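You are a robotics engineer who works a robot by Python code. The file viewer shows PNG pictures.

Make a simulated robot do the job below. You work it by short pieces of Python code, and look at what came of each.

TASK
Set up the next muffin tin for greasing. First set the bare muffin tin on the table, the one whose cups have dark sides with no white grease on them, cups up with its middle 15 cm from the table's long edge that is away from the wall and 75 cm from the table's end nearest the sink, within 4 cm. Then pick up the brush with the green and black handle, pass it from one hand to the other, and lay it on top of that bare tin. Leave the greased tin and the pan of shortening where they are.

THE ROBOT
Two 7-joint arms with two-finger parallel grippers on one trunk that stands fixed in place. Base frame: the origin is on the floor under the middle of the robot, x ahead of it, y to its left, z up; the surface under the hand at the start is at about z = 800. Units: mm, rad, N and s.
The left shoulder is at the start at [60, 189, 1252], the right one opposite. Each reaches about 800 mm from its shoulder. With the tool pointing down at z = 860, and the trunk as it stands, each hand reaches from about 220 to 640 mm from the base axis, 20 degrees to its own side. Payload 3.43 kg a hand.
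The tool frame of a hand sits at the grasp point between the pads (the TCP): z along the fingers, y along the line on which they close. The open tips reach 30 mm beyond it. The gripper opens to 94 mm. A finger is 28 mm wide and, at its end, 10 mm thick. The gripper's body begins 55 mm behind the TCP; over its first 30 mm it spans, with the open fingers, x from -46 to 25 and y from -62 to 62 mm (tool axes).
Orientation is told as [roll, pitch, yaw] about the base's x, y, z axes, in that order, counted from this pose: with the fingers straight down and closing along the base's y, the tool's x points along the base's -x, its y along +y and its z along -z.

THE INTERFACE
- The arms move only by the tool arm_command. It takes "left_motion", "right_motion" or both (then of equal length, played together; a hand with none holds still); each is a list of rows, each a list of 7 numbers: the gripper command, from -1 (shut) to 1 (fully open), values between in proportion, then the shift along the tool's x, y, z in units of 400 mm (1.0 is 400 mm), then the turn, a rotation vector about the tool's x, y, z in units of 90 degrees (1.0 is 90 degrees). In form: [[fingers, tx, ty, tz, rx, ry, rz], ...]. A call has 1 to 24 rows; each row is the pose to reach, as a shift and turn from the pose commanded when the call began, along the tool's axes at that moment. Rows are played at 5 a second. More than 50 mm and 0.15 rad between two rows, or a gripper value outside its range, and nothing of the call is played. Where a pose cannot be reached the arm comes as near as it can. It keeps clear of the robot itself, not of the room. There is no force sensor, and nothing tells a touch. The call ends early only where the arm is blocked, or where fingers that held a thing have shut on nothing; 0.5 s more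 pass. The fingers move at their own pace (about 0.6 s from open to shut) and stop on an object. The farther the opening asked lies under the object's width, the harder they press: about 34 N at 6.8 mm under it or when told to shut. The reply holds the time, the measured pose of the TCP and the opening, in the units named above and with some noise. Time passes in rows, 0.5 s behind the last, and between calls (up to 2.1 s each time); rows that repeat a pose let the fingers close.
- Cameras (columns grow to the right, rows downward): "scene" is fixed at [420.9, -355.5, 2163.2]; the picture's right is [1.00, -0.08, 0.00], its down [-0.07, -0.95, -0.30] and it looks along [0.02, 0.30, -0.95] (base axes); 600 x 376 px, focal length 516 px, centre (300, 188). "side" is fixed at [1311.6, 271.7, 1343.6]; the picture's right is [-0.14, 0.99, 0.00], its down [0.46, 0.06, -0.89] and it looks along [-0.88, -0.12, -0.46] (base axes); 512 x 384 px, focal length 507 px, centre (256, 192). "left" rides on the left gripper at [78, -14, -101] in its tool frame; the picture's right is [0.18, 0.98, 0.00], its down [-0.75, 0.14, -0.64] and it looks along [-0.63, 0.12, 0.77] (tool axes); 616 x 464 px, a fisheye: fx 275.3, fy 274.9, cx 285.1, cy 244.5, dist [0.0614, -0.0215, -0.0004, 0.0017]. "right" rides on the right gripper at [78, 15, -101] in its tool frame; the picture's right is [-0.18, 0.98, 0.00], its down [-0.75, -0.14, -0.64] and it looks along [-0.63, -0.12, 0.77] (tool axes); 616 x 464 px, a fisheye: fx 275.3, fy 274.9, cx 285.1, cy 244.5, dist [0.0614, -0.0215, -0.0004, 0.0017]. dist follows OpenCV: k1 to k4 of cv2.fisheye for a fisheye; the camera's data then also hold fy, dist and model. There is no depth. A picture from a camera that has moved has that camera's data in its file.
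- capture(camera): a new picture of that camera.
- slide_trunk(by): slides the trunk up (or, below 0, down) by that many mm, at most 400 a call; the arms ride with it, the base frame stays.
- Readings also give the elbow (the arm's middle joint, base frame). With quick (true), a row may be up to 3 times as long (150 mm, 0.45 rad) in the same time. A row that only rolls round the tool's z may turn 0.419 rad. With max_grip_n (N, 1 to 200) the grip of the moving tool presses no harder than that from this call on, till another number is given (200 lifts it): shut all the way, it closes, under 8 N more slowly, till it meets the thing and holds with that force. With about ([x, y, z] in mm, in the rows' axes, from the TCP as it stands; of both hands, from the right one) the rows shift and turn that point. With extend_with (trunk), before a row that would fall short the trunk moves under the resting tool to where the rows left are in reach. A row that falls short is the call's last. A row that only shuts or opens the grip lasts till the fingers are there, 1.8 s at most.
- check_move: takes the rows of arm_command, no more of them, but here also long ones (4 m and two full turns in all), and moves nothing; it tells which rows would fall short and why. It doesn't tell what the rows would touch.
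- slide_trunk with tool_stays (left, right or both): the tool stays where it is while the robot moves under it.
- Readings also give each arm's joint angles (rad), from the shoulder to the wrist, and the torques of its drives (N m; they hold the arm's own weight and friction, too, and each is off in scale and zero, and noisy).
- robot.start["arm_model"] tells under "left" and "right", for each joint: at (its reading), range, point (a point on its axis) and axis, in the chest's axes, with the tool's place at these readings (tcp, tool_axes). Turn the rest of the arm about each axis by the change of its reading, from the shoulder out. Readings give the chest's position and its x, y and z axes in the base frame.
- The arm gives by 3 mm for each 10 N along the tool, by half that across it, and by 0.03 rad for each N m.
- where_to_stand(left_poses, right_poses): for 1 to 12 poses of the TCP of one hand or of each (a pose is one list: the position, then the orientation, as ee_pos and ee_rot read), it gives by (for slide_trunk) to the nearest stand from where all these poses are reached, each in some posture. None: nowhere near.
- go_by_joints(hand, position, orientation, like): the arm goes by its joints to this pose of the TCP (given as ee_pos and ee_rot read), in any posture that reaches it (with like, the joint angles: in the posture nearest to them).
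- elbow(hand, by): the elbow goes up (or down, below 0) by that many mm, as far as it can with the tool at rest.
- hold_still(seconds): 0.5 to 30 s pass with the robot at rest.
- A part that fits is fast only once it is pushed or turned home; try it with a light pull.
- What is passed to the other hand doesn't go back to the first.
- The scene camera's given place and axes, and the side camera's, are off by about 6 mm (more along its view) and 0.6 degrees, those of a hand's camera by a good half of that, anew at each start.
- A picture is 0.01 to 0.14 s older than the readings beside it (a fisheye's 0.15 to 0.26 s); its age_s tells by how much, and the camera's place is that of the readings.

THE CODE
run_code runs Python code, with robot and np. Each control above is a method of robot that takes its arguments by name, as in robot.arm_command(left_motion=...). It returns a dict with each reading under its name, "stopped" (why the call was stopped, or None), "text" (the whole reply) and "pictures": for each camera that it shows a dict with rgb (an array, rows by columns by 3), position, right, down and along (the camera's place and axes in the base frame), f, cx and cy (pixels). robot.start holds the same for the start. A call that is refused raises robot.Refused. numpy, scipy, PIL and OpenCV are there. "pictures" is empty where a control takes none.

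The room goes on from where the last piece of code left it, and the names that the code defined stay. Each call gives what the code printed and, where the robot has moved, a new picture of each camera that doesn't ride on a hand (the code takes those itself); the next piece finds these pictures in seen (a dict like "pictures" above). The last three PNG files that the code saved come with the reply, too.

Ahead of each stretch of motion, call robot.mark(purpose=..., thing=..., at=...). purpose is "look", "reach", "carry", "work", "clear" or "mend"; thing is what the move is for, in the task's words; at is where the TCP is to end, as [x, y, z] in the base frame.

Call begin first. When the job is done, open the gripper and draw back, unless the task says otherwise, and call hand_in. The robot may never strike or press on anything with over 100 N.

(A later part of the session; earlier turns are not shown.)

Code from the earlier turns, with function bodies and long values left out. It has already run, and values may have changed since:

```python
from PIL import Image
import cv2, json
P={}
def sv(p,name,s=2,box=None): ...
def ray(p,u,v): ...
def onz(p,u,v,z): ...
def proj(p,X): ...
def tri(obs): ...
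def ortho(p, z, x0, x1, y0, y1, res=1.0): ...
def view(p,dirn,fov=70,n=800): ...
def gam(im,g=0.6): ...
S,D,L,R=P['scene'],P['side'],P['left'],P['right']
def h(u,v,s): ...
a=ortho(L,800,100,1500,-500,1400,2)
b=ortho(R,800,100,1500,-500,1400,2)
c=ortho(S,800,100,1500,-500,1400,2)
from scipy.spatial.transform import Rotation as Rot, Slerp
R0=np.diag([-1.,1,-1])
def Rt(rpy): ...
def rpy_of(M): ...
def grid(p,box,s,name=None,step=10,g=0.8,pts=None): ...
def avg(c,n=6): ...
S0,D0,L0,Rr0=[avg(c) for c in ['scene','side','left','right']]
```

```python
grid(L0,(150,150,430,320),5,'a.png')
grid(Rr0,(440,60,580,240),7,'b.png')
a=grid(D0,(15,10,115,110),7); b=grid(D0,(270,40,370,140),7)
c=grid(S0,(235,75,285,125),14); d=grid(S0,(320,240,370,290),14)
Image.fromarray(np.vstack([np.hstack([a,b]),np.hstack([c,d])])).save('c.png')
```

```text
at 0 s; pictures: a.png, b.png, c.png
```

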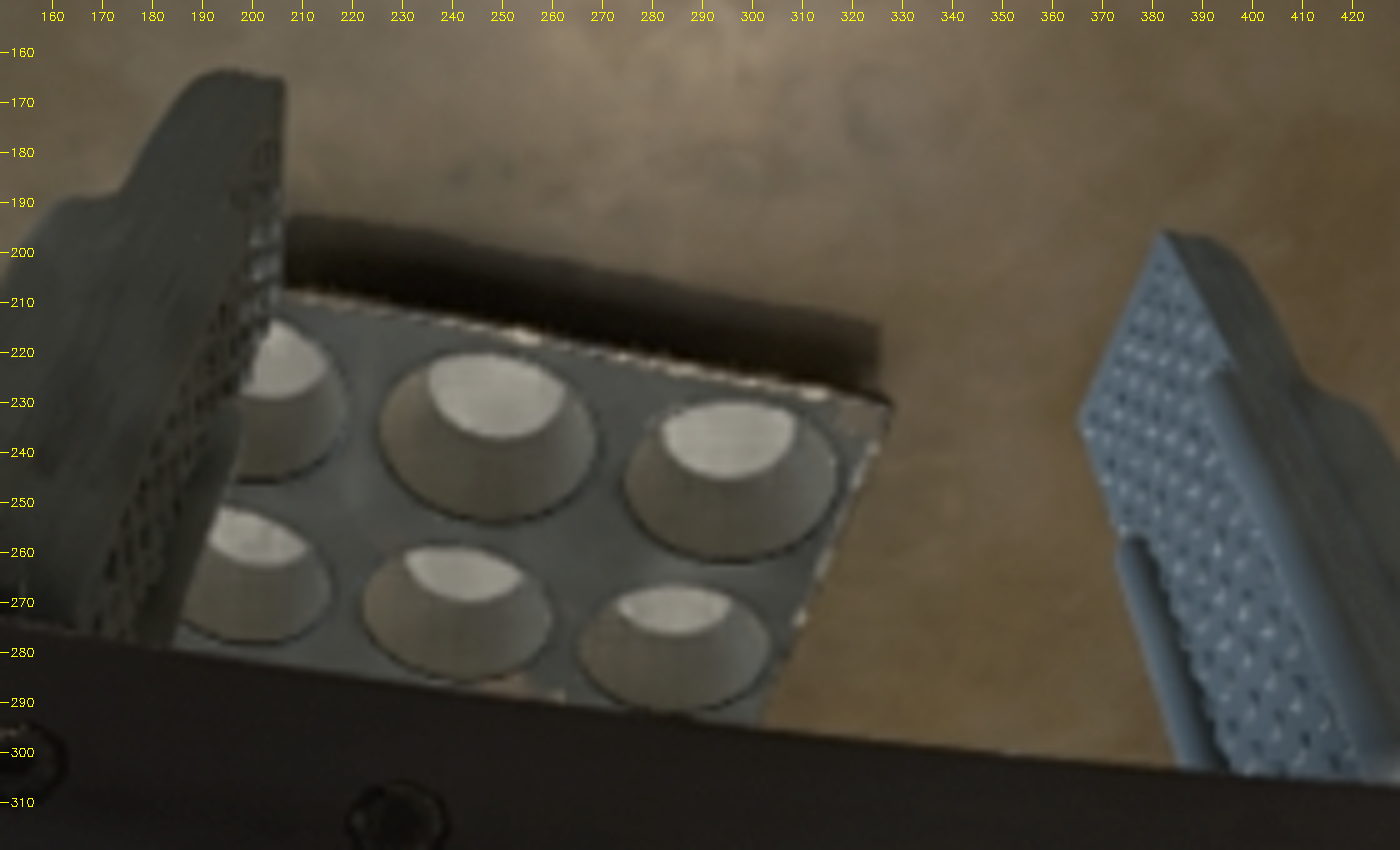

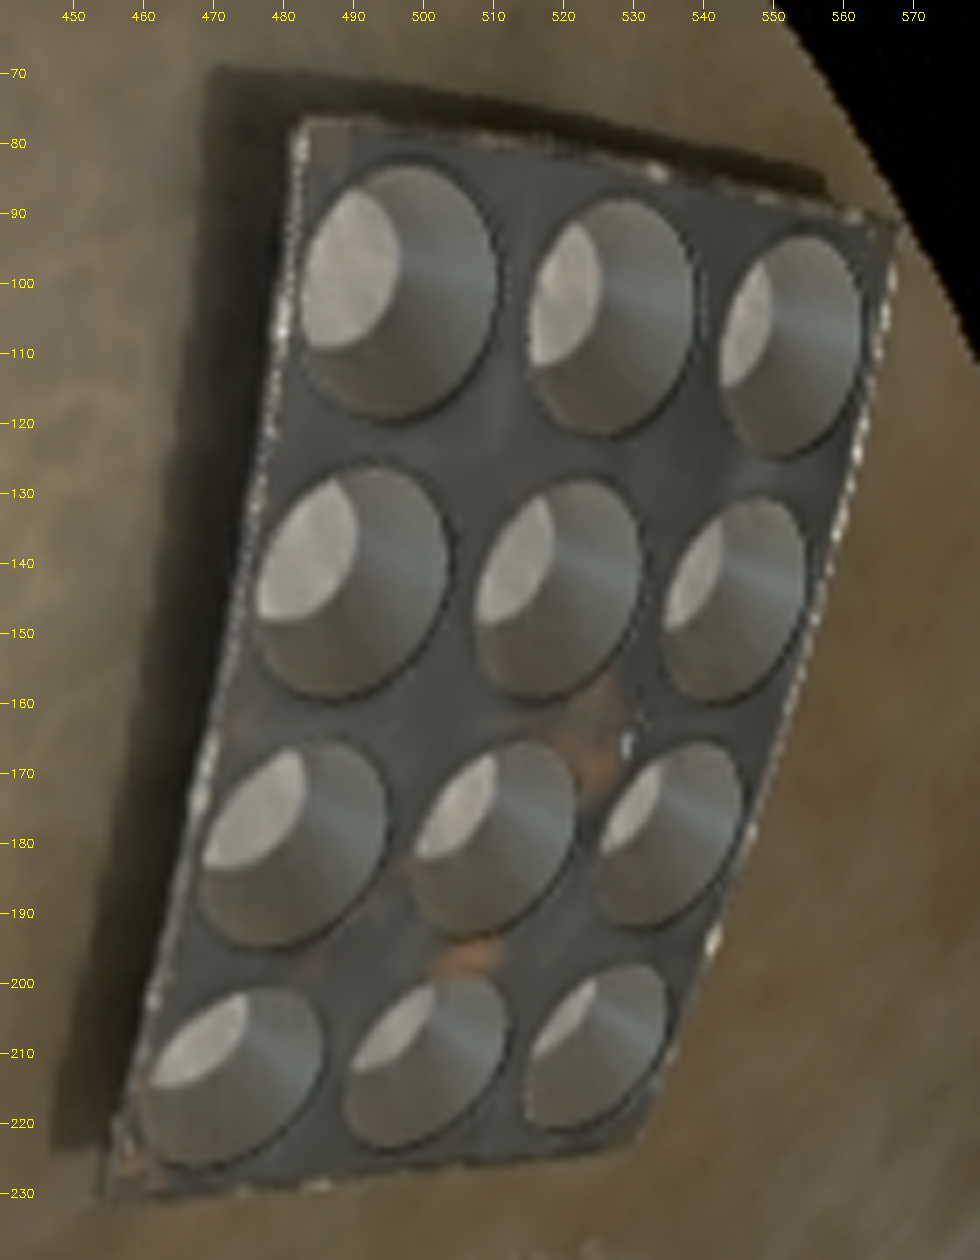

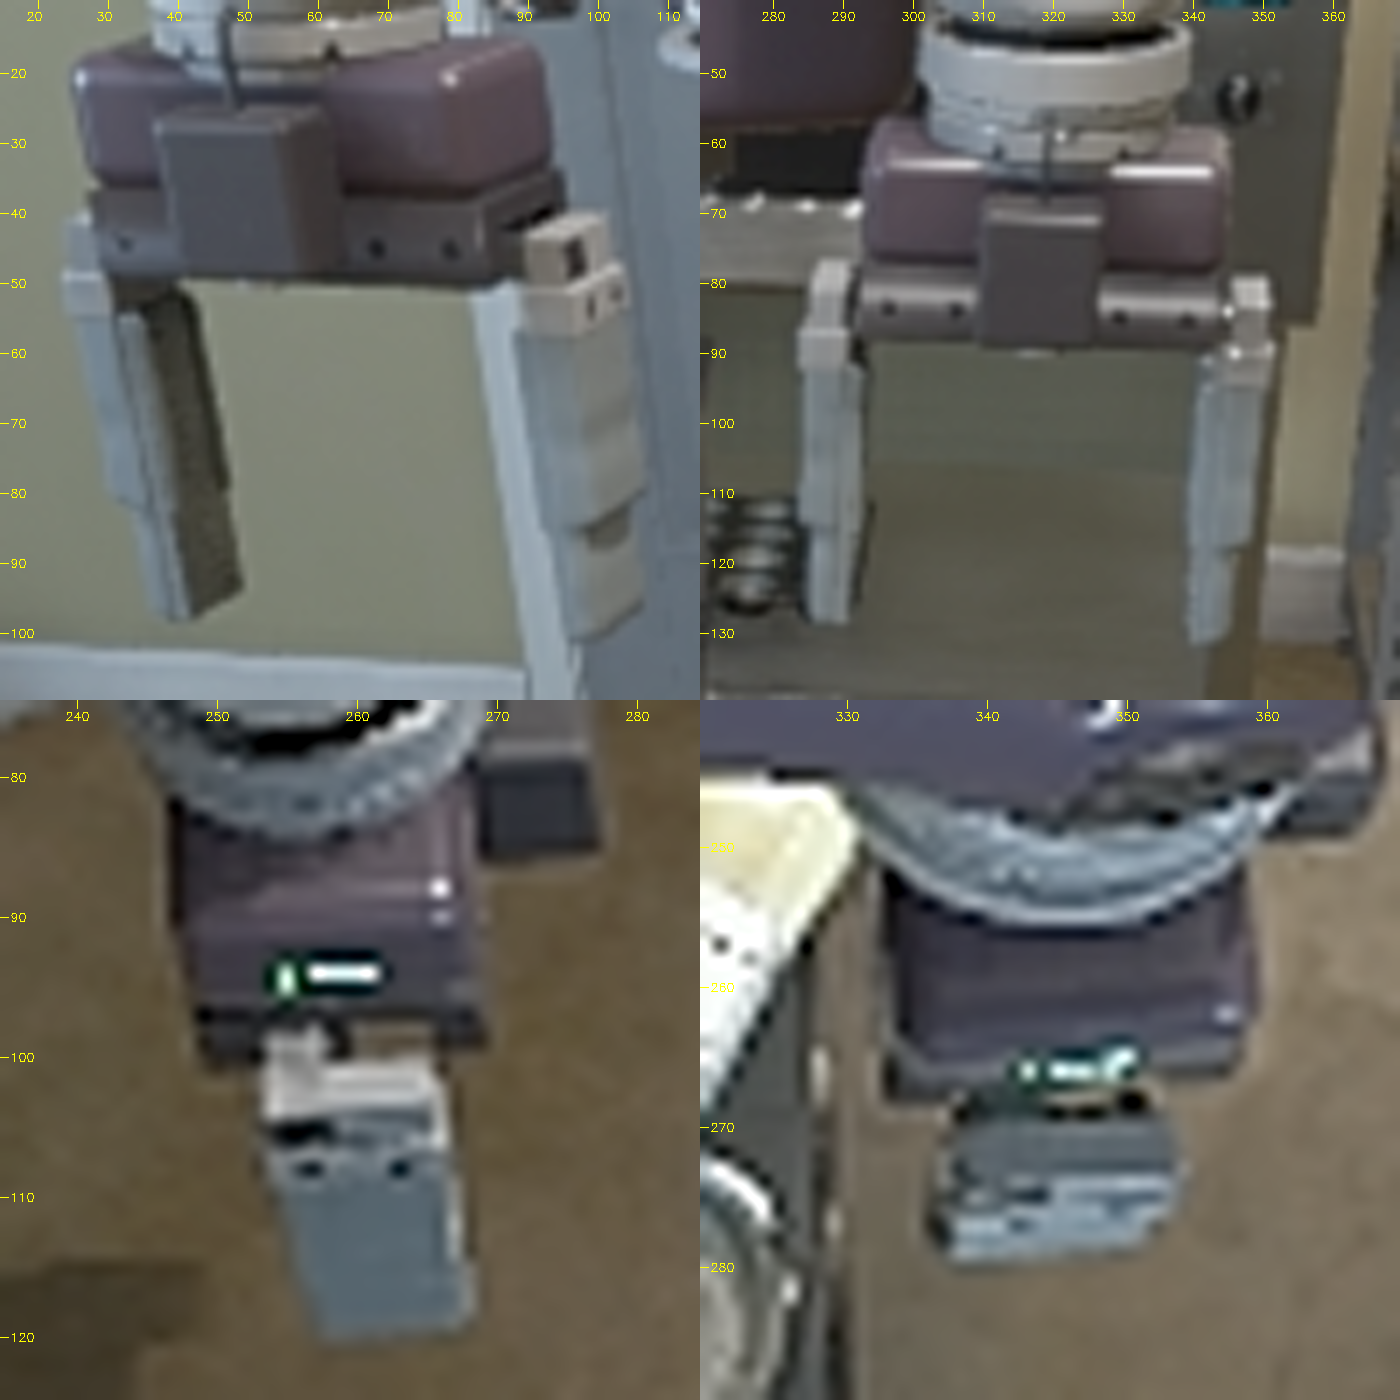

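```python
from scipy.optimize import least_squares
def cp(box,s): return lambda u,v: ((u+.5)/s-.5+box[0],(v+.5)/s-.5+box[1])
for p,n in zip([S0,D0,L0,Rr0],['scene','side','left','right']): p['name']=n
def corr(p,c):
    M=np.stack([p['right'],p['down'],p['along']],1)
    U,_,Vt=np.linalg.svd(M);M=U@Vt
    q=dict(p); q['position']=p['position']+M@c[:3]
    M2=M@Rot.from_rotvec(np.radians(c[3:])).as_matrix()
    q['right'],q['down'],q['along']=M2.T
    return q
V={} # name:(init,sigma)
for n in ['scene','side']: V[n]=(np.zeros(6),np.array([5,5,9,.5,.5,.5]))
for n in ['left','right']: V[n]=(np.zeros(6),np.array([2.5,2.5,4,.3,.3,.3]))
V['tin0']=(np.array([630,225,-3.]),None)
V['tg']=(np.array([69,68,30.]),None) # pitch x, pitch y, height
V['tab']=(np.array([800,205,960,0.]),np.array([5,100,100,2]))
OBS=[];LIN=[]
def cup(t,i,j,top=True):
    def f(v):
        c=v[t];g=v['tg'];a=np.radians(c[2]);x=(i-1.5)*g[0];y=(j-1)*g[1]
        return np.array([c[0]+x*np.cos(a)-y*np.sin(a),c[1]+x*np.sin(a)+y*np.cos(a),v['tab'][0]+(g[2] if top else 1.5)])
    return f
def add(p,f,uv,s=0.5): OBS.append((p,f,np.array(uv),s))
def fixed(X): return lambda v:X
def toolpt(r,hand,x): return np.array(r[hand+'_ee_pos'])+Rt(r[hand+'_ee_rot'])@np.array(x,float)
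def free(name,X0,ontab=False):
    if name not in V: V[name]=(np.array(X0,float),None)
    if ontab: return lambda v:np.array([*v[name],v['tab'][0]+1])
    return lambda v:v[name]
c=cp((295,80),10)
for j,row in {2:[(283,280),(528,271),(774,261),(1020,252)],1:[(295,499),(543,490),(792,480),(1042,471)],0:[(307,726),(560,717),(812,707),(1064,697)]}.items():
    for i,uv in enumerate(row): add(S0,cup('tin0',i,j),c(*uv))
for j,row in {0:[(306,764),(554,754),(801,743),(1049,733)],1:[(294,537),(537,527),(782,517),(1026,508)]}.items():
    for i,uv in enumerate(row): add(S0,cup('tin0',i,j,False),c(*uv))
c=cp((195,215),8)
for i,row in enumerate([[(497,169),(788,199),(1087,227)],[(443,339),(753,372),(1072,406)],[(379,534),(712,572),(1056,612)],[(306,761),(666,806),(1035,851)]]):
    for j,uv in enumerate(row): add(D0,cup('tin0',i,j),c(uv[0],uv[1]-2))
c=cp((150,150),5)
for (i,j),uv in {(0,1):(488,440),(0,2):(732,485),(1,1):(457,616),(1,2):(675,652)}.items(): add(L0,cup('tin0',i,j),c(*uv))
st=robot.start
def campt(p,hand,x):
    # tool point through nominal mount
    return toolpt(st,hand,x)
for x,uv in [((14,-47,30),(285,80)),((14,47,30),(1163,230)),((-14,47,30),(1078,418))]:
    add(L0,fixed(toolpt(st,'left',x)),c(*uv),1.2); print(proj(L0,toolpt(st,'left',x)),c(*uv))
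c=cp((440,60),7)
for i,row in enumerate([[(399,293),(612,317),(791,346)],[(352,584),(558,590),(735,600)],[(294,845),(494,838),(670,835)],[(232,1076),(426,1062),(596,1046)]]):
    for j,uv in enumerate(row): add(Rr0,cup('tin0',i,j),c(uv[0]+3,uv[1]+1))
for x,uv in [((14,-47,30),(394,413)),((-14,-47,30),(426,485)),((14,47,30),(741,358))]:
    add(Rr0,fixed(toolpt(st,'right',x)),h(*uv,2),1.2); print(proj(Rr0,toolpt(st,'right',x)),h(*uv,2))
c=cp((15,10),7)
for x,uv in [((-14,-47,30),(190,620)),((14,-47,30),(243,587)),((14,56,29),(643,606))]: add(D0,fixed(toolpt(st,'right',x)),c(*uv),.8)
c=cp((270,40),7)
for x,uv in [((-14,-47,30),(148,624)),((-14,47,30),(490,643))]: add(D0,fixed(toolpt(st,'left',x)),c(*uv),.8)
c=cp((235,75),14)
for x,uv in [((14,-56,29),(322,643)),((-14,-56,29),(475,633))]: add(S0,fixed(toolpt(st,'left',x)),c(*uv),.8)
V['led']=(np.array([6,-50,-75.]),np.array([10,5,15.]))
add(S0,lambda v:toolpt(st,'left',v['led']),c(287,280)); c=cp((320,240),14); add(S0,lambda v:toolpt(st,'right',v['led']),c(328,370))
f=free('cr1',[210,354],True); add(S0,f,h(643,307,3)); add(D0,f,h(1064,548,3)); add(L0,f,h(817,29,2))
f=free('cr2',[337,242],True); add(D0,f,h(904,619,3)); add(L0,f,h(547,203,2))
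f=free('cr3',[212,670],True); add(D0,f,h(1479,577,3)); add(L0,f,h(1143,236,2))
f=free('gcup',[385,-110,830]); add(S0,f,h(859,775,3)); add(D0,f,h(402,582,3)); add(L0,f,h(29,262,2),1); add(Rr0,f,cp((180,0),7)(840,115),1)
for p,s,l in [(S0,3,[(632,120),(641,400),(646,560),(659,1100)]),(D0,3,[(620,517),(1000,541),(1500,570)]),(L0,2,[(780,2),(1043,140),(1150,222)])]:
    for uv in l: LIN.append((p,'near',h(*uv,s),3))
for uv in [(1195,440),(1072,593),(1030,637),(972,689)]: LIN.append((L0,'end',h(*uv,2),8))
def solve(verbose=True):
    global SOL
    names=list(V);idx=np.cumsum([0]+[len(V[n][0]) for n in names])
    def un(x): return {n:x[idx[k]:idx[k+1]] for k,n in enumerate(names)}
    def res(x):
        v=un(x);r=[];cache={}
        def C(p):
            if id(p) not in cache: cache[id(p)]=corr(p,v[p['name']])
            return cache[id(p)]
        for p,f,uv,s in OBS: r.extend((proj(C(p),f(v))-uv)/s)
        t=v['tab'];a=np.radians(t[3])
        for p,k,uv,s in LIN:
            X=onz(C(p),*uv,t[0]);d=X[:2]-t[1:3]
            r.append((d@[np.cos(a),np.sin(a)] if k=='near' else d@[-np.sin(a),np.cos(a)])/s)
        for n in names:
            if V[n][1] is not None: r.extend((v[n]-V[n][0])/V[n][1])
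        return np.array(r)
    o=least_squares(res,np.concatenate([V[n][0] for n in names]),loss='soft_l1',f_scale=2)
    SOL=un(o.x);sd=un(np.sqrt(np.diag(np.linalg.pinv(o.jac.T@o.jac))))
    if verbose:
        with np.printoptions(precision=2):
            for n in names: print(n,SOL[n],'+-',sd[n])
        print('rms',np.sqrt(np.mean(o.fun**2)),'big',[(k//2,round(x,1)) for k,x in enumerate(o.fun) if abs(x)>2.5],len(OBS))
def K(p): return corr(p,SOL[p['name']])
solve()
```

```text
[200.4 167.5] (206.6, 165.6)
[373.4 196.6] (382.2, 195.6)
[356.8 235.6] (365.2, 233.2)
[196.8 194.7] (196.75, 206.25)
[213.3 233.6] (212.75, 242.25)
[368.1 165.4] (370.25, 178.75)
scene [-1.22 -4.87  2.98  0.26 -0.67  0.22] +- [4.06 4.69 3.63 0.19 0.17 0.13]
side [ 1.32  0.63  2.49 -0.26  0.34 -0.03] +- [2.53 2.71 2.09 0.16 0.15 0.09]
left [-4.05  0.29  0.89 -0.24 -0.05 -0.03] +- [0.69 0.69 0.97 0.2  0.16 0.14]
right [-0.12 -6.03 -0.11  0.17 -0.   -0.39] +- [0.66 0.66 1.13 0.18 0.14 0.12]
tin0 [622.17 233.59  -2.38] +- [0.95 0.77 0.16]
tg [69.87 68.52 28.33] +- [0.22 0.24 0.93]
tab [798.56 200.68 963.9   -0.01] +- [1.24 2.92 7.15 0.22]
led [  7.94 -48.19 -84.68] +- [1.38 2.12 4.73]
cr1 [207.98 363.9 ] +- [1.21 0.98]
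cr2 [341.09 244.15] +- [0.91 0.79]
cr3 [213.43 677.65] +- [1.78 2.23]
gcup [ 386.24 -115.61  826.56] +- [1.12 0.91 1.43]
rms 0.472118739646649 big [] 74
at 0 s; pictures: none, as the robot has not moved
```

```python
AM=robot.start['arm_model']
def fk(hand,q,chest=(2.6,0.4,1252),pts=False):
    m=AM[hand];Rm=np.eye(3);t=np.zeros(3);PP=[]
    for k in range(7):
        a=np.array(m['axis'][k]);a/=np.linalg.norm(a);p=np.array(m['point'][k])
        PP.append(Rm@p+t+chest)
        Rk=Rot.from_rotvec(a*(q[k]-m['at'][k])).as_matrix()
        t=t+Rm@(p-Rk@p);Rm=Rm@Rk
    pos=Rm@np.array(m['tcp'])+t+chest; M=Rm@np.array(m['tool_axes']).T
    return (pos,M,np.array(PP)) if pts else (pos,M)
def ik(hand,pos,M,q0,cz=1252):
    rg=np.array(AM[hand]['range']);q0=np.clip(q0,rg[:,0]+.031,rg[:,1]-.031)
    def r(q):
        p,Mq=fk(hand,q,(2.6,.4,cz))
        return np.r_[p-pos,300*Rot.from_matrix(Mq@M.T).as_rotvec(),1.0*(q-q0)]
    o=least_squares(r,q0,bounds=(rg[:,0]+.03,rg[:,1]-.03))
    return o.x,np.linalg.norm(o.fun[:3]),np.linalg.norm(o.fun[3:6])/300
def Rz(d): return Rot.from_euler('z',d,degrees=True).as_matrix()
def Ry(d): return Rot.from_euler('y',d,degrees=True).as_matrix()
def Rx(d): return Rot.from_euler('x',d,degrees=True).as_matrix()
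np.set_printoptions(suppress=True,precision=2)
qL=np.array(st['left_joint angles']);qR=np.array(st['right_joint angles'])
for tilt in [0,3,5,8,10,15]:
    M=Rz(-2.4)@Ry(-tilt)@Rz(90)@R0
    pos=np.array([622,233.6,810])-30*M[:,2]
    for cz in [1252,1152,1102,1052,1002]:
        q,e,er=ik('left',pos,M,qL,cz); print(tilt,cz,q,round(e,1),round(er,3))
    print(robot.where_to_stand(left_poses=[[*pos,*rpy_of(M)],[*(pos+[0,0,45]),*rpy_of(M)],[*(pos+[-272,-20,0]),*rpy_of(M)]])['text'])
print('chest led',tri([(K(S0),*h(510,480,3)),(K(D0),*h(705,127,3))]))
d=ray(K(D0),*h(640,176,3));o=K(D0)['position'];print(o+d*(170-o[0])/d[0])
```

```text
0 1252 [ 0.08  1.81 -0.21  0.59  0.    0.93  1.45] 7.2 0.021
0 1152 [ 0.08  1.49 -0.21  0.92  0.    0.93  1.45] 2.4 0.009
0 1102 [ 0.08  1.35 -0.21  1.05  0.    0.93  1.45] 5.2 0.022
0 1052 [ 0.08  1.22 -0.21  1.16  0.    0.93  1.45] 10.3 0.045
0 1002 [ 0.08  1.09 -0.21  1.26  0.    0.93  1.45] 17.4 0.078
by: None
3 1252 [ 0.08  1.75 -0.05  0.49  0.01  0.91  1.44] 0.1 0.0
3 1152 [0.08 1.3  0.16 0.76 0.01 0.87 1.44] 0.0 0.0
3 1102 [0.08 1.16 0.18 0.83 0.01 0.92 1.44] 0.0 0.0
3 1052 [ 0.08  1.22 -0.21  1.14  0.01  0.93  1.44] 2.3 0.01
3 1002 [ 0.08  1.09 -0.21  1.24  0.01  0.93  1.44] 9.5 0.042
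by: -100.0
5 1252 [0.08 1.64 0.04 0.58 0.02 0.79 1.43] 0.0 0.0
5 1152 [0.08 1.25 0.2  0.82 0.02 0.8  1.43] 0.0 0.0
5 1102 [0.08 1.11 0.22 0.87 0.01 0.85 1.44] 0.0 0.0
5 1052 [0.08 1.01 0.22 0.91 0.01 0.92 1.44] 0.0 0.0
5 1002 [ 0.08  1.09 -0.21  1.23  0.01  0.93  1.44] 4.2 0.019
by: -100.0
8 1252 [0.09 1.54 0.13 0.68 0.03 0.66 1.42] 0.0 0.0
8 1152 [0.09 1.18 0.25 0.88 0.03 0.69 1.42] 0.0 0.0
8 1102 [0.09 1.05 0.27 0.94 0.03 0.74 1.42] 0.0 0.0
8 1052 [0.09 0.95 0.26 0.97 0.02 0.82 1.43] 0.0 0.0
8 1002 [0.09 0.87 0.24 0.98 0.02 0.92 1.43] 0.0 0.0
by: -200.0
10 1252 [0.09 1.49 0.17 0.73 0.04 0.58 1.41] 0.0 0.0
10 1152 [0.09 1.14 0.29 0.92 0.04 0.62 1.41] 0.0 0.0
10 1102 [0.09 1.01 0.3  0.98 0.04 0.68 1.41] 0.0 0.0
10 1052 [0.09 0.91 0.29 1.01 0.03 0.76 1.42] 0.0 0.0
10 1002 [0.09 0.83 0.27 1.02 0.03 0.85 1.42] 0.0 0.0
by: -200.0
15 1252 [0.09 1.4  0.26 0.83 0.09 0.39 1.35] 0.0 0.0
15 1152 [0.09 1.07 0.35 1.02 0.08 0.45 1.37] 0.0 0.0
15 1102 [0.09 0.93 0.36 1.07 0.07 0.51 1.38] 0.0 0.0
15 1052 [0.09 0.83 0.36 1.11 0.06 0.59 1.39] 0.0 0.0
15 1002 [0.09 0.74 0.33 1.12 0.06 0.69 1.4 ] 0.0 0.0
by: -200.0
chest led (array([ 154.29,   70.76, 1107.28]), [array([0.1, 0.2]), array([ 0.2, -0.1])])
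[ 170.     22.4  1072.37]
at 0 s; pictures: scene, side
```

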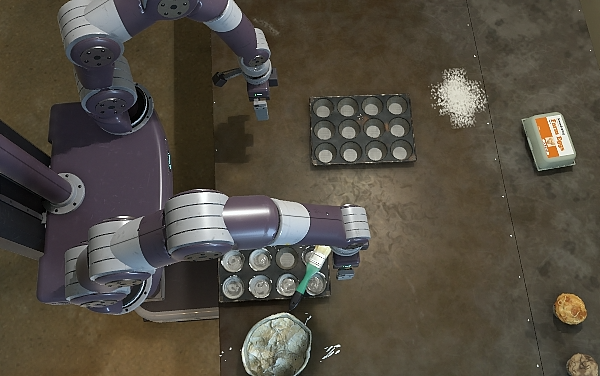

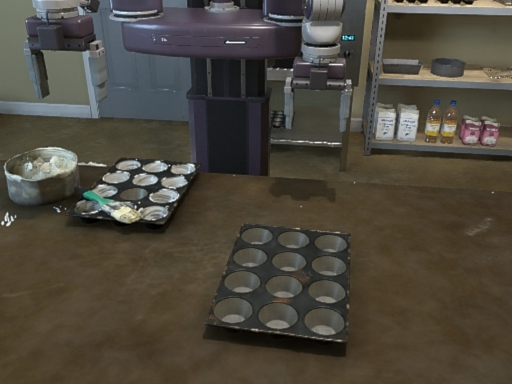

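```python
CMD={hd:[np.array(st[hd+'_ee_pos']),Rt(st[hd+'_ee_rot']),1.0] for hd in ['left','right']}
LAST=st
def gw(w): return 2*w/94-1
def path(hd,wps,v=35,w=0.12,n=None,smooth=0,ease=True):
    # wps: list of (pos,M,grip); returns absolute poses, eased, corners rounded
    W=[tuple(CMD[hd])]+[(np.array(p,float),M,g) for p,M,g in wps]
    d=[max(np.linalg.norm(b[0]-a[0])/v,Rot.from_matrix(a[1].T@b[1]).magnitude()/w,1e-3) for a,b in zip(W,W[1:])]
    s=np.r_[0,np.cumsum(d)];T=s[-1]
    if n is None: n=int(np.ceil(T+(2 if ease else 0)))
    sp=np.ones(n)
    if ease and n>=4: sp[0]=.35;sp[1]=.75;sp[-1]=.25;sp[-2]=.65
    ts=np.minimum(np.cumsum(sp)/sp.sum()*T,T)
    sl=Slerp(s,Rot.from_matrix([x[1] for x in W]));PP=np.array([x[0] for x in W]);G=[x[2] for x in W]
    out=[]
    for t in ts:
        hw=min(smooth,t,T-t);tt=np.clip(np.linspace(t-hw,t+hw,9),0,T)
        out.append((np.array([np.interp(tt,s,PP[:,k]).mean() for k in range(3)]),sl(tt).mean().as_matrix(),float(np.interp(t,s,G))))
    return out
def rows(hd,poses):
    p0,M0,_=CMD[hd]
    return [[float(np.clip(g,-1,1)),*map(float,M0.T@(p-p0)/400),*map(float,Rot.from_matrix(M0.T@M).as_rotvec()/(np.pi/2))] for p,M,g in poses]
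def show(r):
    print('t',r['time_s'],'stopped',r['stopped'],'chest',r['chest position'])
    for hd in ['left','right']:
        e=Rot.from_matrix(Rt(r[hd+'_ee_rot'])@CMD[hd][1].T).as_rotvec()
        print(hd,r[hd+'_ee_pos'],r[hd+'_ee_rot'],'w',r[hd+'_width'],'err',np.array(r[hd+'_ee_pos'])-CMD[hd][0],np.degrees(e),'\n   q',r[hd+'_joint angles'],'tq',r[hd+'_joint torques'])
def play(left=None,right=None,**kw):
    global LAST
    a={}
    if left: a['left_motion']=rows('left',left)
    if right: a['right_motion']=rows('right',right)
    r=robot.arm_command(**a,**kw)
    if left: CMD['left']=list(left[-1])
    if right: CMD['right']=list(right[-1])
    LAST=r;show(r)
    if r['stopped']: print(r['text'])
    return r
def chk(left=None,right=None):
    a={}
    if left: a['left_motion']=rows('left',left)
    if right: a['right_motion']=rows('right',right)
    print(robot.check_move(**a)['text'])
def pic(c,n=4):
    p=avg(c,n);p['name']=c;return p
MT=Rz(-2.4)@Ry(-5)@Rz(90)@R0
M1=Slerp([0,1],Rot.from_matrix([CMD['left'][1],MT]))(0.40).as_matrix()
pl=path('left',[([455,253,1017],M1,gw(80))])
chk(left=pl)
robot.mark(purpose='reach',thing='bare muffin tin',at=[619,234,840])
r=play(left=pl)
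print(r['text'])
L1=pic('left')
sv(gam(L1['rgb'],.8),'a.png',2)
Image.fromarray(gam(view(L1,[-0.05,1,-0.25],70,900))).save('b.png')
```

```text
every row is in reach
t 2.7 stopped None chest [2.9, 0.4, 1252.0]
left [454.7, 252.8, 1018.2] [-0.033, -0.016, 0.61] w 81.0 err [-0.3 -0.2  1.2] [ 0.04  0.   -0.05] 
   q [0.173, 0.45, 0.618, 1.548, 0.049, 0.494, 0.393] tq [0.05, -14.18, -10.29, -4.49, -0.06, -0.01, 0.04]
right [508.6, -154.5, 1107.8] [0.0, 0.001, 0.001] w 94.0 err [0.2 0.5 0.1] [0. 0. 0.] 
   q [-0.077, 0.586, 0.208, 1.52, 0.0, 0.827, 0.079] tq [-1.47, -15.65, -5.61, -4.38, -0.19, -0.05, -0.08]
time_s: 2.7
left_ee_pos: [454.7, 252.8, 1018.2]
left_ee_rot: [-0.033, -0.016, 0.61]
left_width: 81.0
left_joint angles: [0.173, 0.45, 0.618, 1.548, 0.049, 0.494, 0.393]
left_joint torques: [0.05, -14.18, -10.29, -4.49, -0.06, -0.01, 0.04]
left_elbow: [280.7, 225.5, 1439.8]
right_ee_pos: [508.6, -154.5, 1107.8]
right_ee_rot: [0.0, 0.001, 0.001]
right_width: 94.0
right_joint angles: [-0.077, 0.586, 0.208, 1.52, 0.0, 0.827, 0.079]
right_joint torques: [-1.47, -15.65, -5.61, -4.38, -0.19, -0.05, -0.08]
right_elbow: [282.9, -172.2, 1471.0]
left joints allow a turn about the tool's z of: [3.316, -2.618]
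trunk travel left (down, up): [-824.0, 166.0]
chest position: [2.9, 0.4, 1252.0]
chest axes: [[1.0, 0.0, -0.002], [0.0, 1.0, -0.0003], [0.002, 0.0003, 1.0]]
at 3 s; pictures: scene, side, a.png, b.png
```

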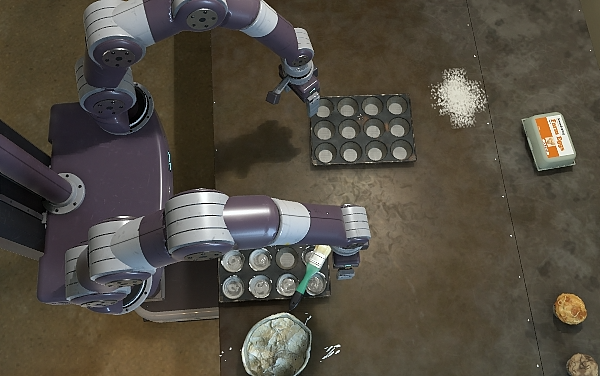

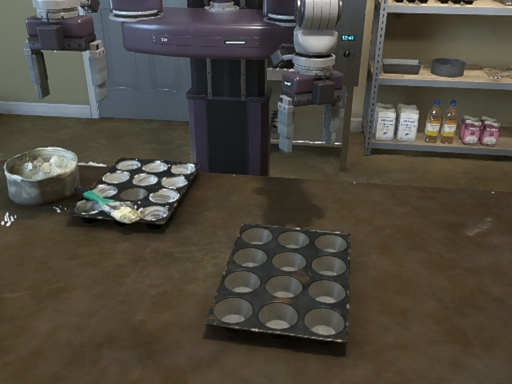

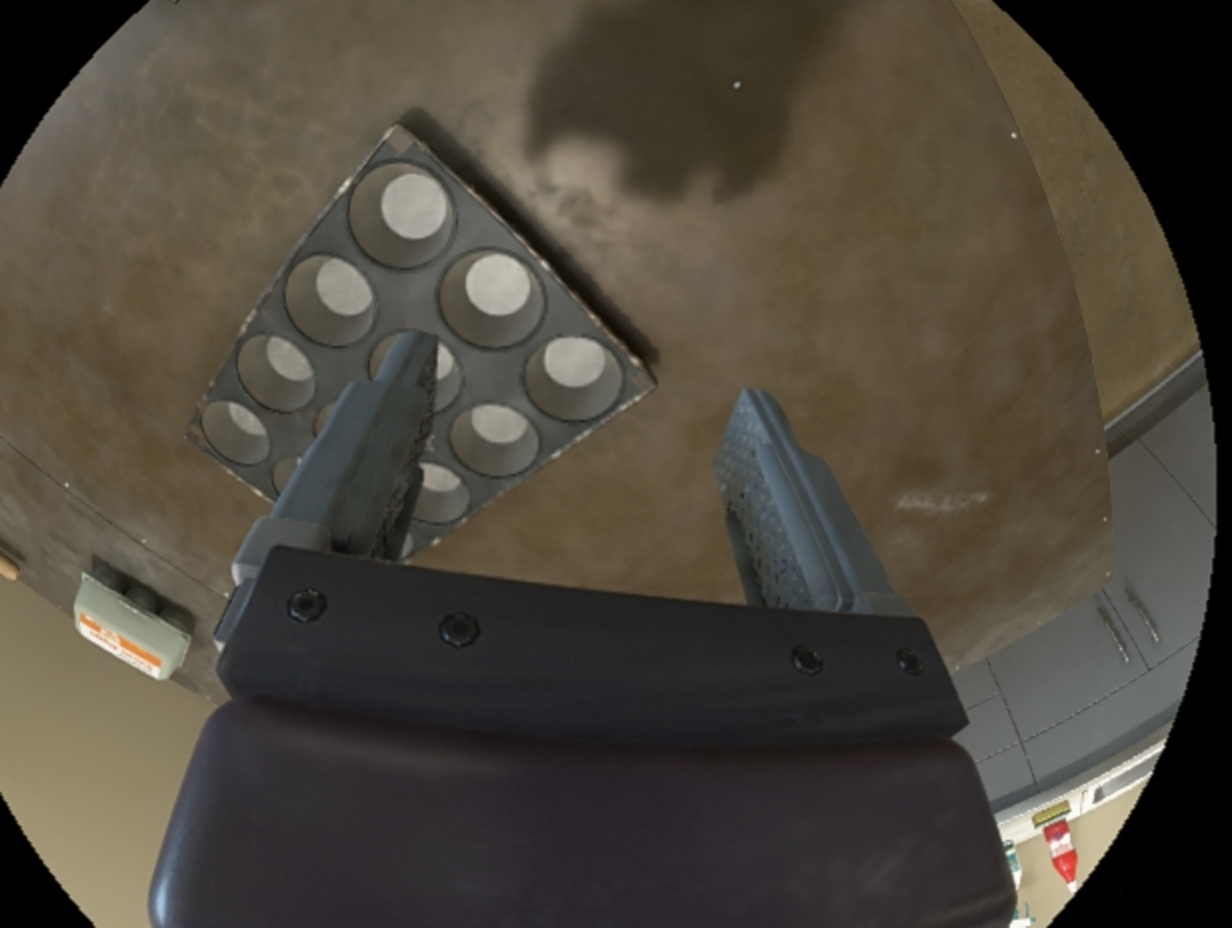

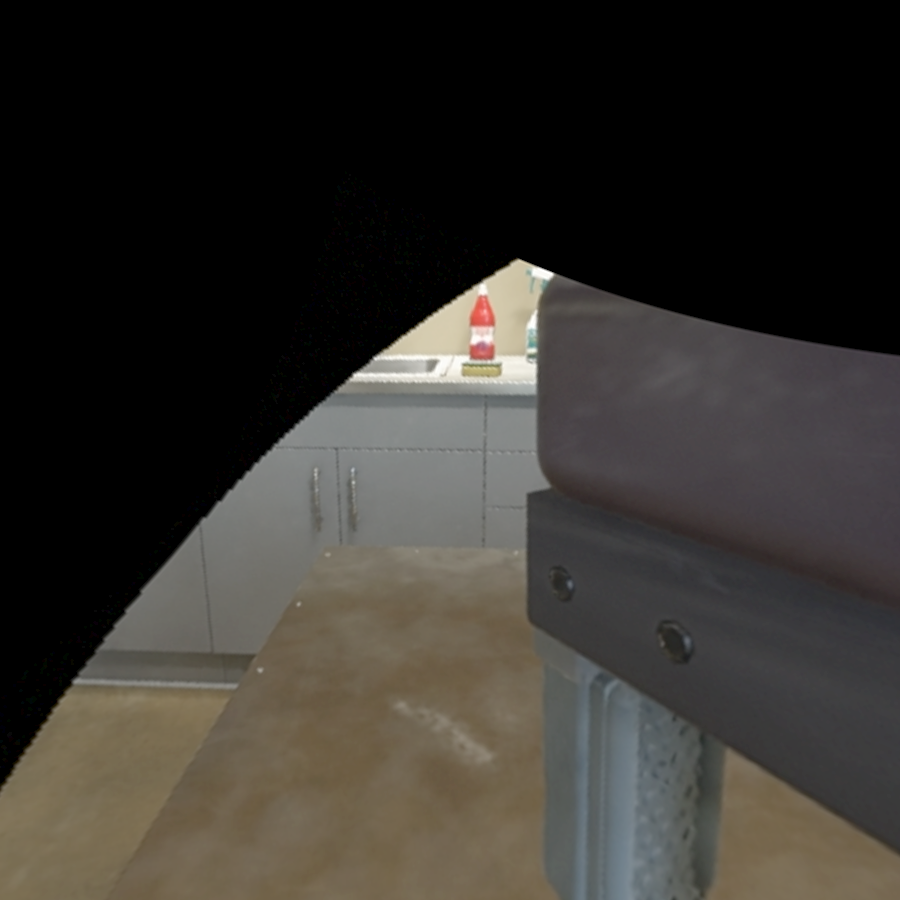

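```python
for (i,j),uv in {(0,0):(403,213),(0,1):(493,299),(0,2):(574,379),(1,0):(331,301),(2,0):(276,373),(3,0):(236,433),(1,2):(495,441)}.items(): add(L1,cup('tin0',i,j),h(*uv,2),.7)
add(L1,free('cr1',0,True),h(1014,135,2));add(L1,free('cr2',0,True),h(737,85,2));add(L1,free('cr3',0,True),h(1097,451,2))
for uv in [(957,10),(1050,205),(1103,430),(1112,560)]: LIN.append((L1,'near',h(*uv,2),3))
for uv in [(1098,592),(1040,627),(988,657)]: LIN.append((L1,'end',h(*uv,2),6))
solve()
tz=SOL['tab'][0]
a=ortho(K(L1),tz,150,850,600,1100,1); b=ortho(K(L0),tz,150,850,600,1100,1)
im=gam(np.hstack([a,b]),.6).copy()
for x in range(0,1400,100): cv2.line(im,(x,int(1100-SOL['tab'][2])),(x+12,int(1100-SOL['tab'][2])),(255,0,0),1)
for y in range(0,500,50): cv2.line(im,(int(SOL['tab'][1]-150),y),(int(SOL['tab'][1]-150),y+8),(255,0,0),1)
Image.fromarray(im).save('a.png')
Image.fromarray(gam(ortho(K(L1),tz+SOL['tg'][2],460,780,110,360,.25))).save('b.png')
```

```text
scene [-1.52 -5.05  2.2   0.26 -0.67  0.21] +- [4.04 4.68 3.42 0.19 0.17 0.13]
side [ 1.92  1.35  2.26 -0.21  0.31 -0.05] +- [2.39 2.6  1.71 0.15 0.14 0.09]
left [-4.12  0.47  1.25 -0.15 -0.   -0.06] +- [0.6  0.59 0.83 0.14 0.12 0.12]
right [-0.13 -6.03 -0.31  0.17  0.01 -0.41] +- [0.66 0.65 1.13 0.17 0.14 0.11]
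tin0 [622.06 233.87  -2.35] +- [0.66 0.58 0.14]
tg [70.02 68.5  28.05] +- [0.19 0.21 0.87]
tab [798.72 201.37 965.13  -0.07] +- [1.1  2.26 4.4  0.19]
led [  8.15 -48.25 -85.36] +- [1.35 2.11 4.6 ]
cr1 [207.49 363.89] +- [0.89 0.77]
cr2 [341.02 244.07] +- [0.65 0.56]
cr3 [212.71 677.99] +- [1.26 1.65]
gcup [ 386.18 -115.58  826.5 ] +- [1.09 0.88 1.36]
rms 0.4922095860924146 big [] 84
at 3 s; pictures: a.png, b.png
```

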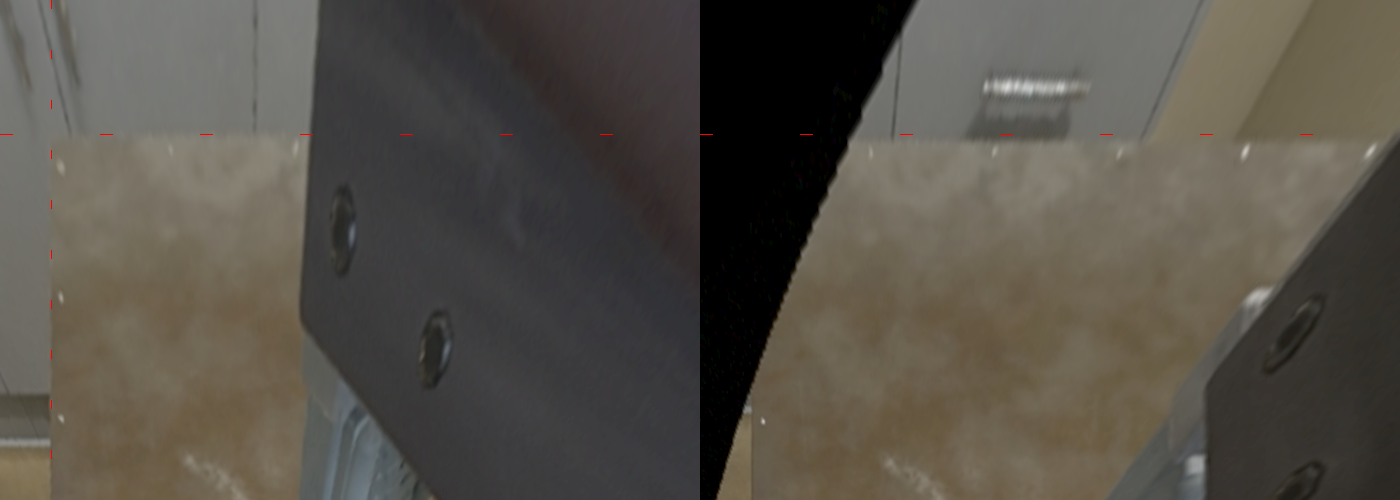

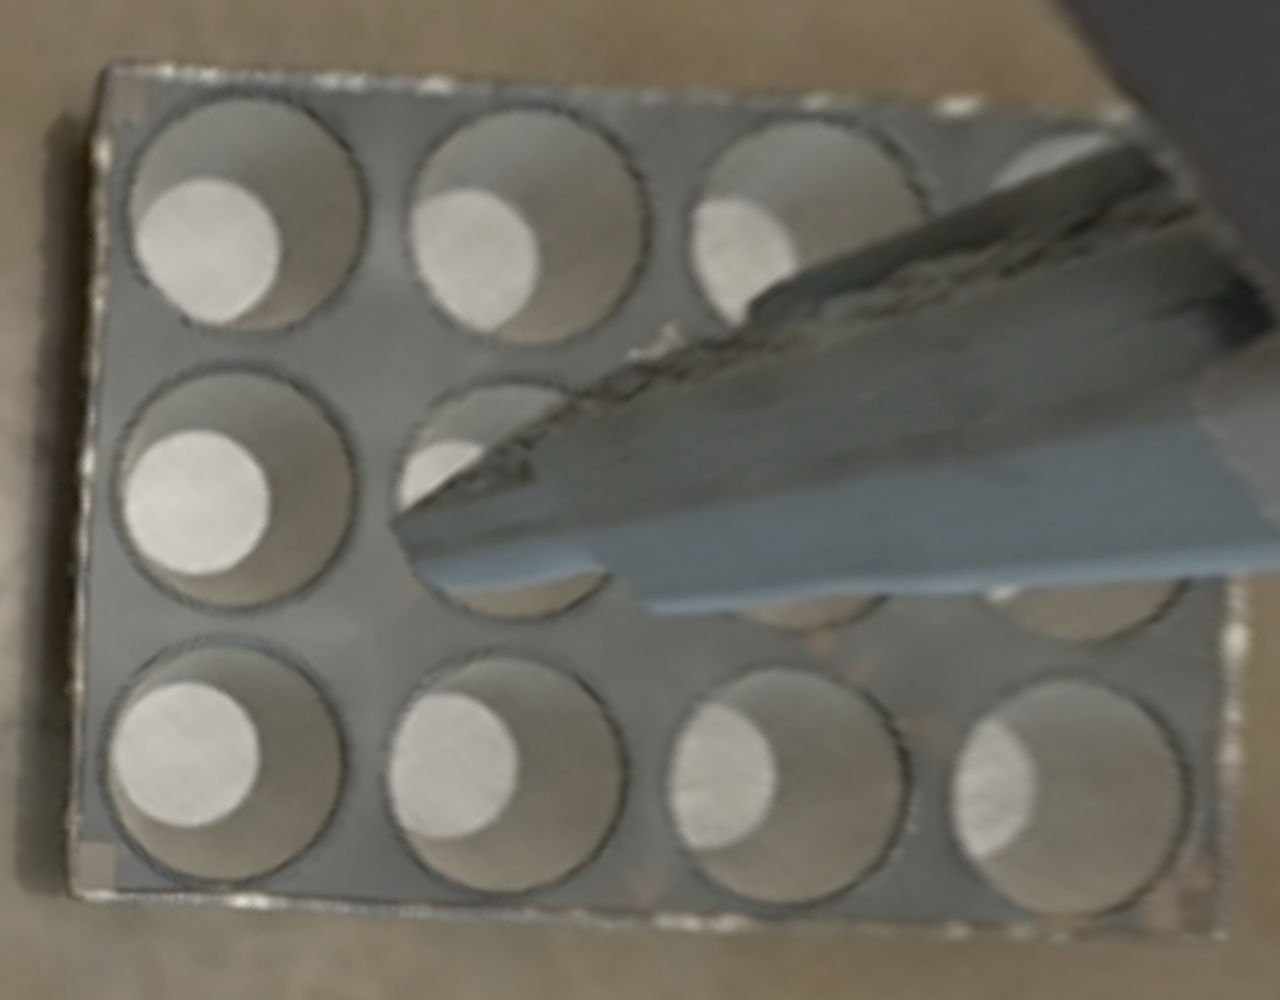

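```python
G=np.array([622.3,233.8,811])-30*MT[:,2]
robot.mark(purpose='reach',thing='bare muffin tin',at=G.round().tolist())
r=robot.slide_trunk(by=-100)
for hd in CMD: CMD[hd][0]=CMD[hd][0]+[0,0,-100]
show(r)
pl=path('left',[(G+[-4,0,52],MT,gw(58)),(G,MT,gw(58))],v=30,smooth=0.6)
for p,M,g in pl: print(p,np.degrees(rpy_of(M)))
chk(left=pl)
```

```text
t 4.5 stopped None chest [1.7, 0.1, 1152.4]
left [453.9, 252.9, 918.7] [-0.032, -0.02, 0.608] w 81.0 err [-1.1 -0.1  1.7] [ 0.22 -0.15 -0.16] 
   q [0.173, 0.449, 0.618, 1.546, 0.047, 0.496, 0.391] tq [0.16, -13.6, -10.28, -5.03, -0.05, -0.02, 0.03]
right [508.9, -155.9, 1006.5] [0.0, 0.001, 0.001] w 94.0 err [ 0.5 -0.9 -1.2] [0. 0. 0.] 
   q [-0.075, 0.585, 0.211, 1.52, 0.0, 0.827, 0.077] tq [-2.15, -15.11, -5.55, -4.77, -0.18, -0.04, -0.08]
[461.9  252.18 915.96] [-2.07 -0.92 37.26]
[476.69 250.42 913.75] [-2.37 -0.94 42.1 ]
[496.4  248.08 910.79] [-2.78 -0.94 48.56]
[516.12 245.74 907.83] [-3.18 -0.9  55.01]
[535.83 243.4  904.87] [-3.58 -0.8  61.47]
[555.55 241.05 901.91] [-3.96 -0.67 67.92]
[575.27 238.71 898.95] [-4.33 -0.49 74.37]
[594.98 236.37 895.99] [-4.67 -0.27 80.83]
[611.98 234.39 889.14] [-4.94 -0.06 86.28]
[617.74 233.91 866.19] [-5.   0.  87.6]
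[619.15 233.91 847.91] [-5.   0.  87.6]
[619.69 233.91 840.89] [-5.   0.  87.6]
every row is in reach
at 4 s; pictures: scene, side
```

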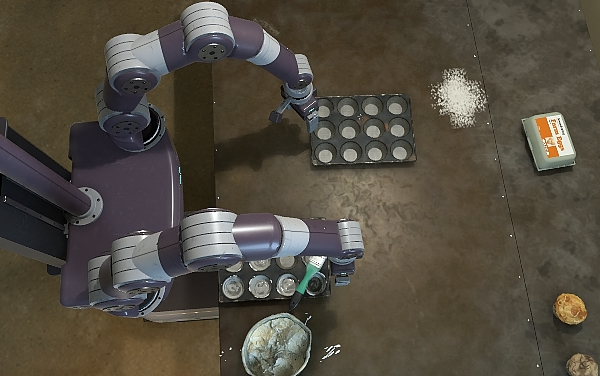

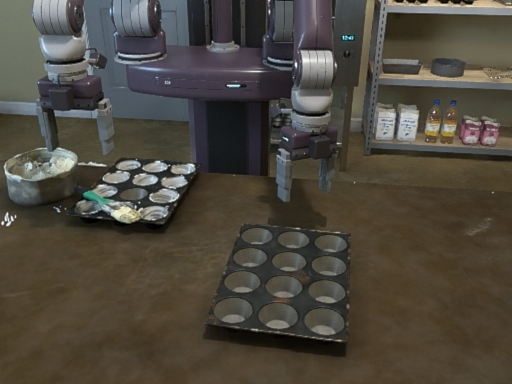

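```python
R1=pic('right');S1=pic('scene');D1=pic('side');r1=r
r=play(left=pl)
L2=pic('left');D2=pic('side');r2=r
pts=[proj(K(L2),cup('tin0',i,j)(SOL)+29.5*np.array([np.cos(a),np.sin(a),0])) for i in range(4) for j in range(3) for a in np.arange(0,6.28,.5)]
grid(L2,(0,0,616,400),2,'a.png',50,pts=pts)
grid(D2,(195,185,365,355),6,'b.png')
sv(gam(R1['rgb'],.8),'c.png',2)
```

```text
t 7.3 stopped None chest [4.0, 0.1, 1152.6]
left [619.0, 234.2, 842.1] [-0.086, 0.004, 1.526] w 58.2 err [-0.69  0.29  1.21] [-0.23  0.08 -0.17] 
   q [0.086, 1.197, 0.269, 0.789, 0.021, 0.799, 1.428] tq [0.43, -21.03, -12.02, -6.05, 0.0, -0.09, -0.01]
right [509.3, -155.6, 1006.0] [0.0, 0.001, 0.001] w 94.0 err [ 0.9 -0.6 -1.7] [0. 0. 0.] 
   q [-0.077, 0.583, 0.211, 1.522, 0.0, 0.824, 0.077] tq [-1.42, -14.89, -5.64, -4.69, -0.17, 0.01, -0.12]
at 7 s; pictures: scene, side, a.png, b.png, c.png
```

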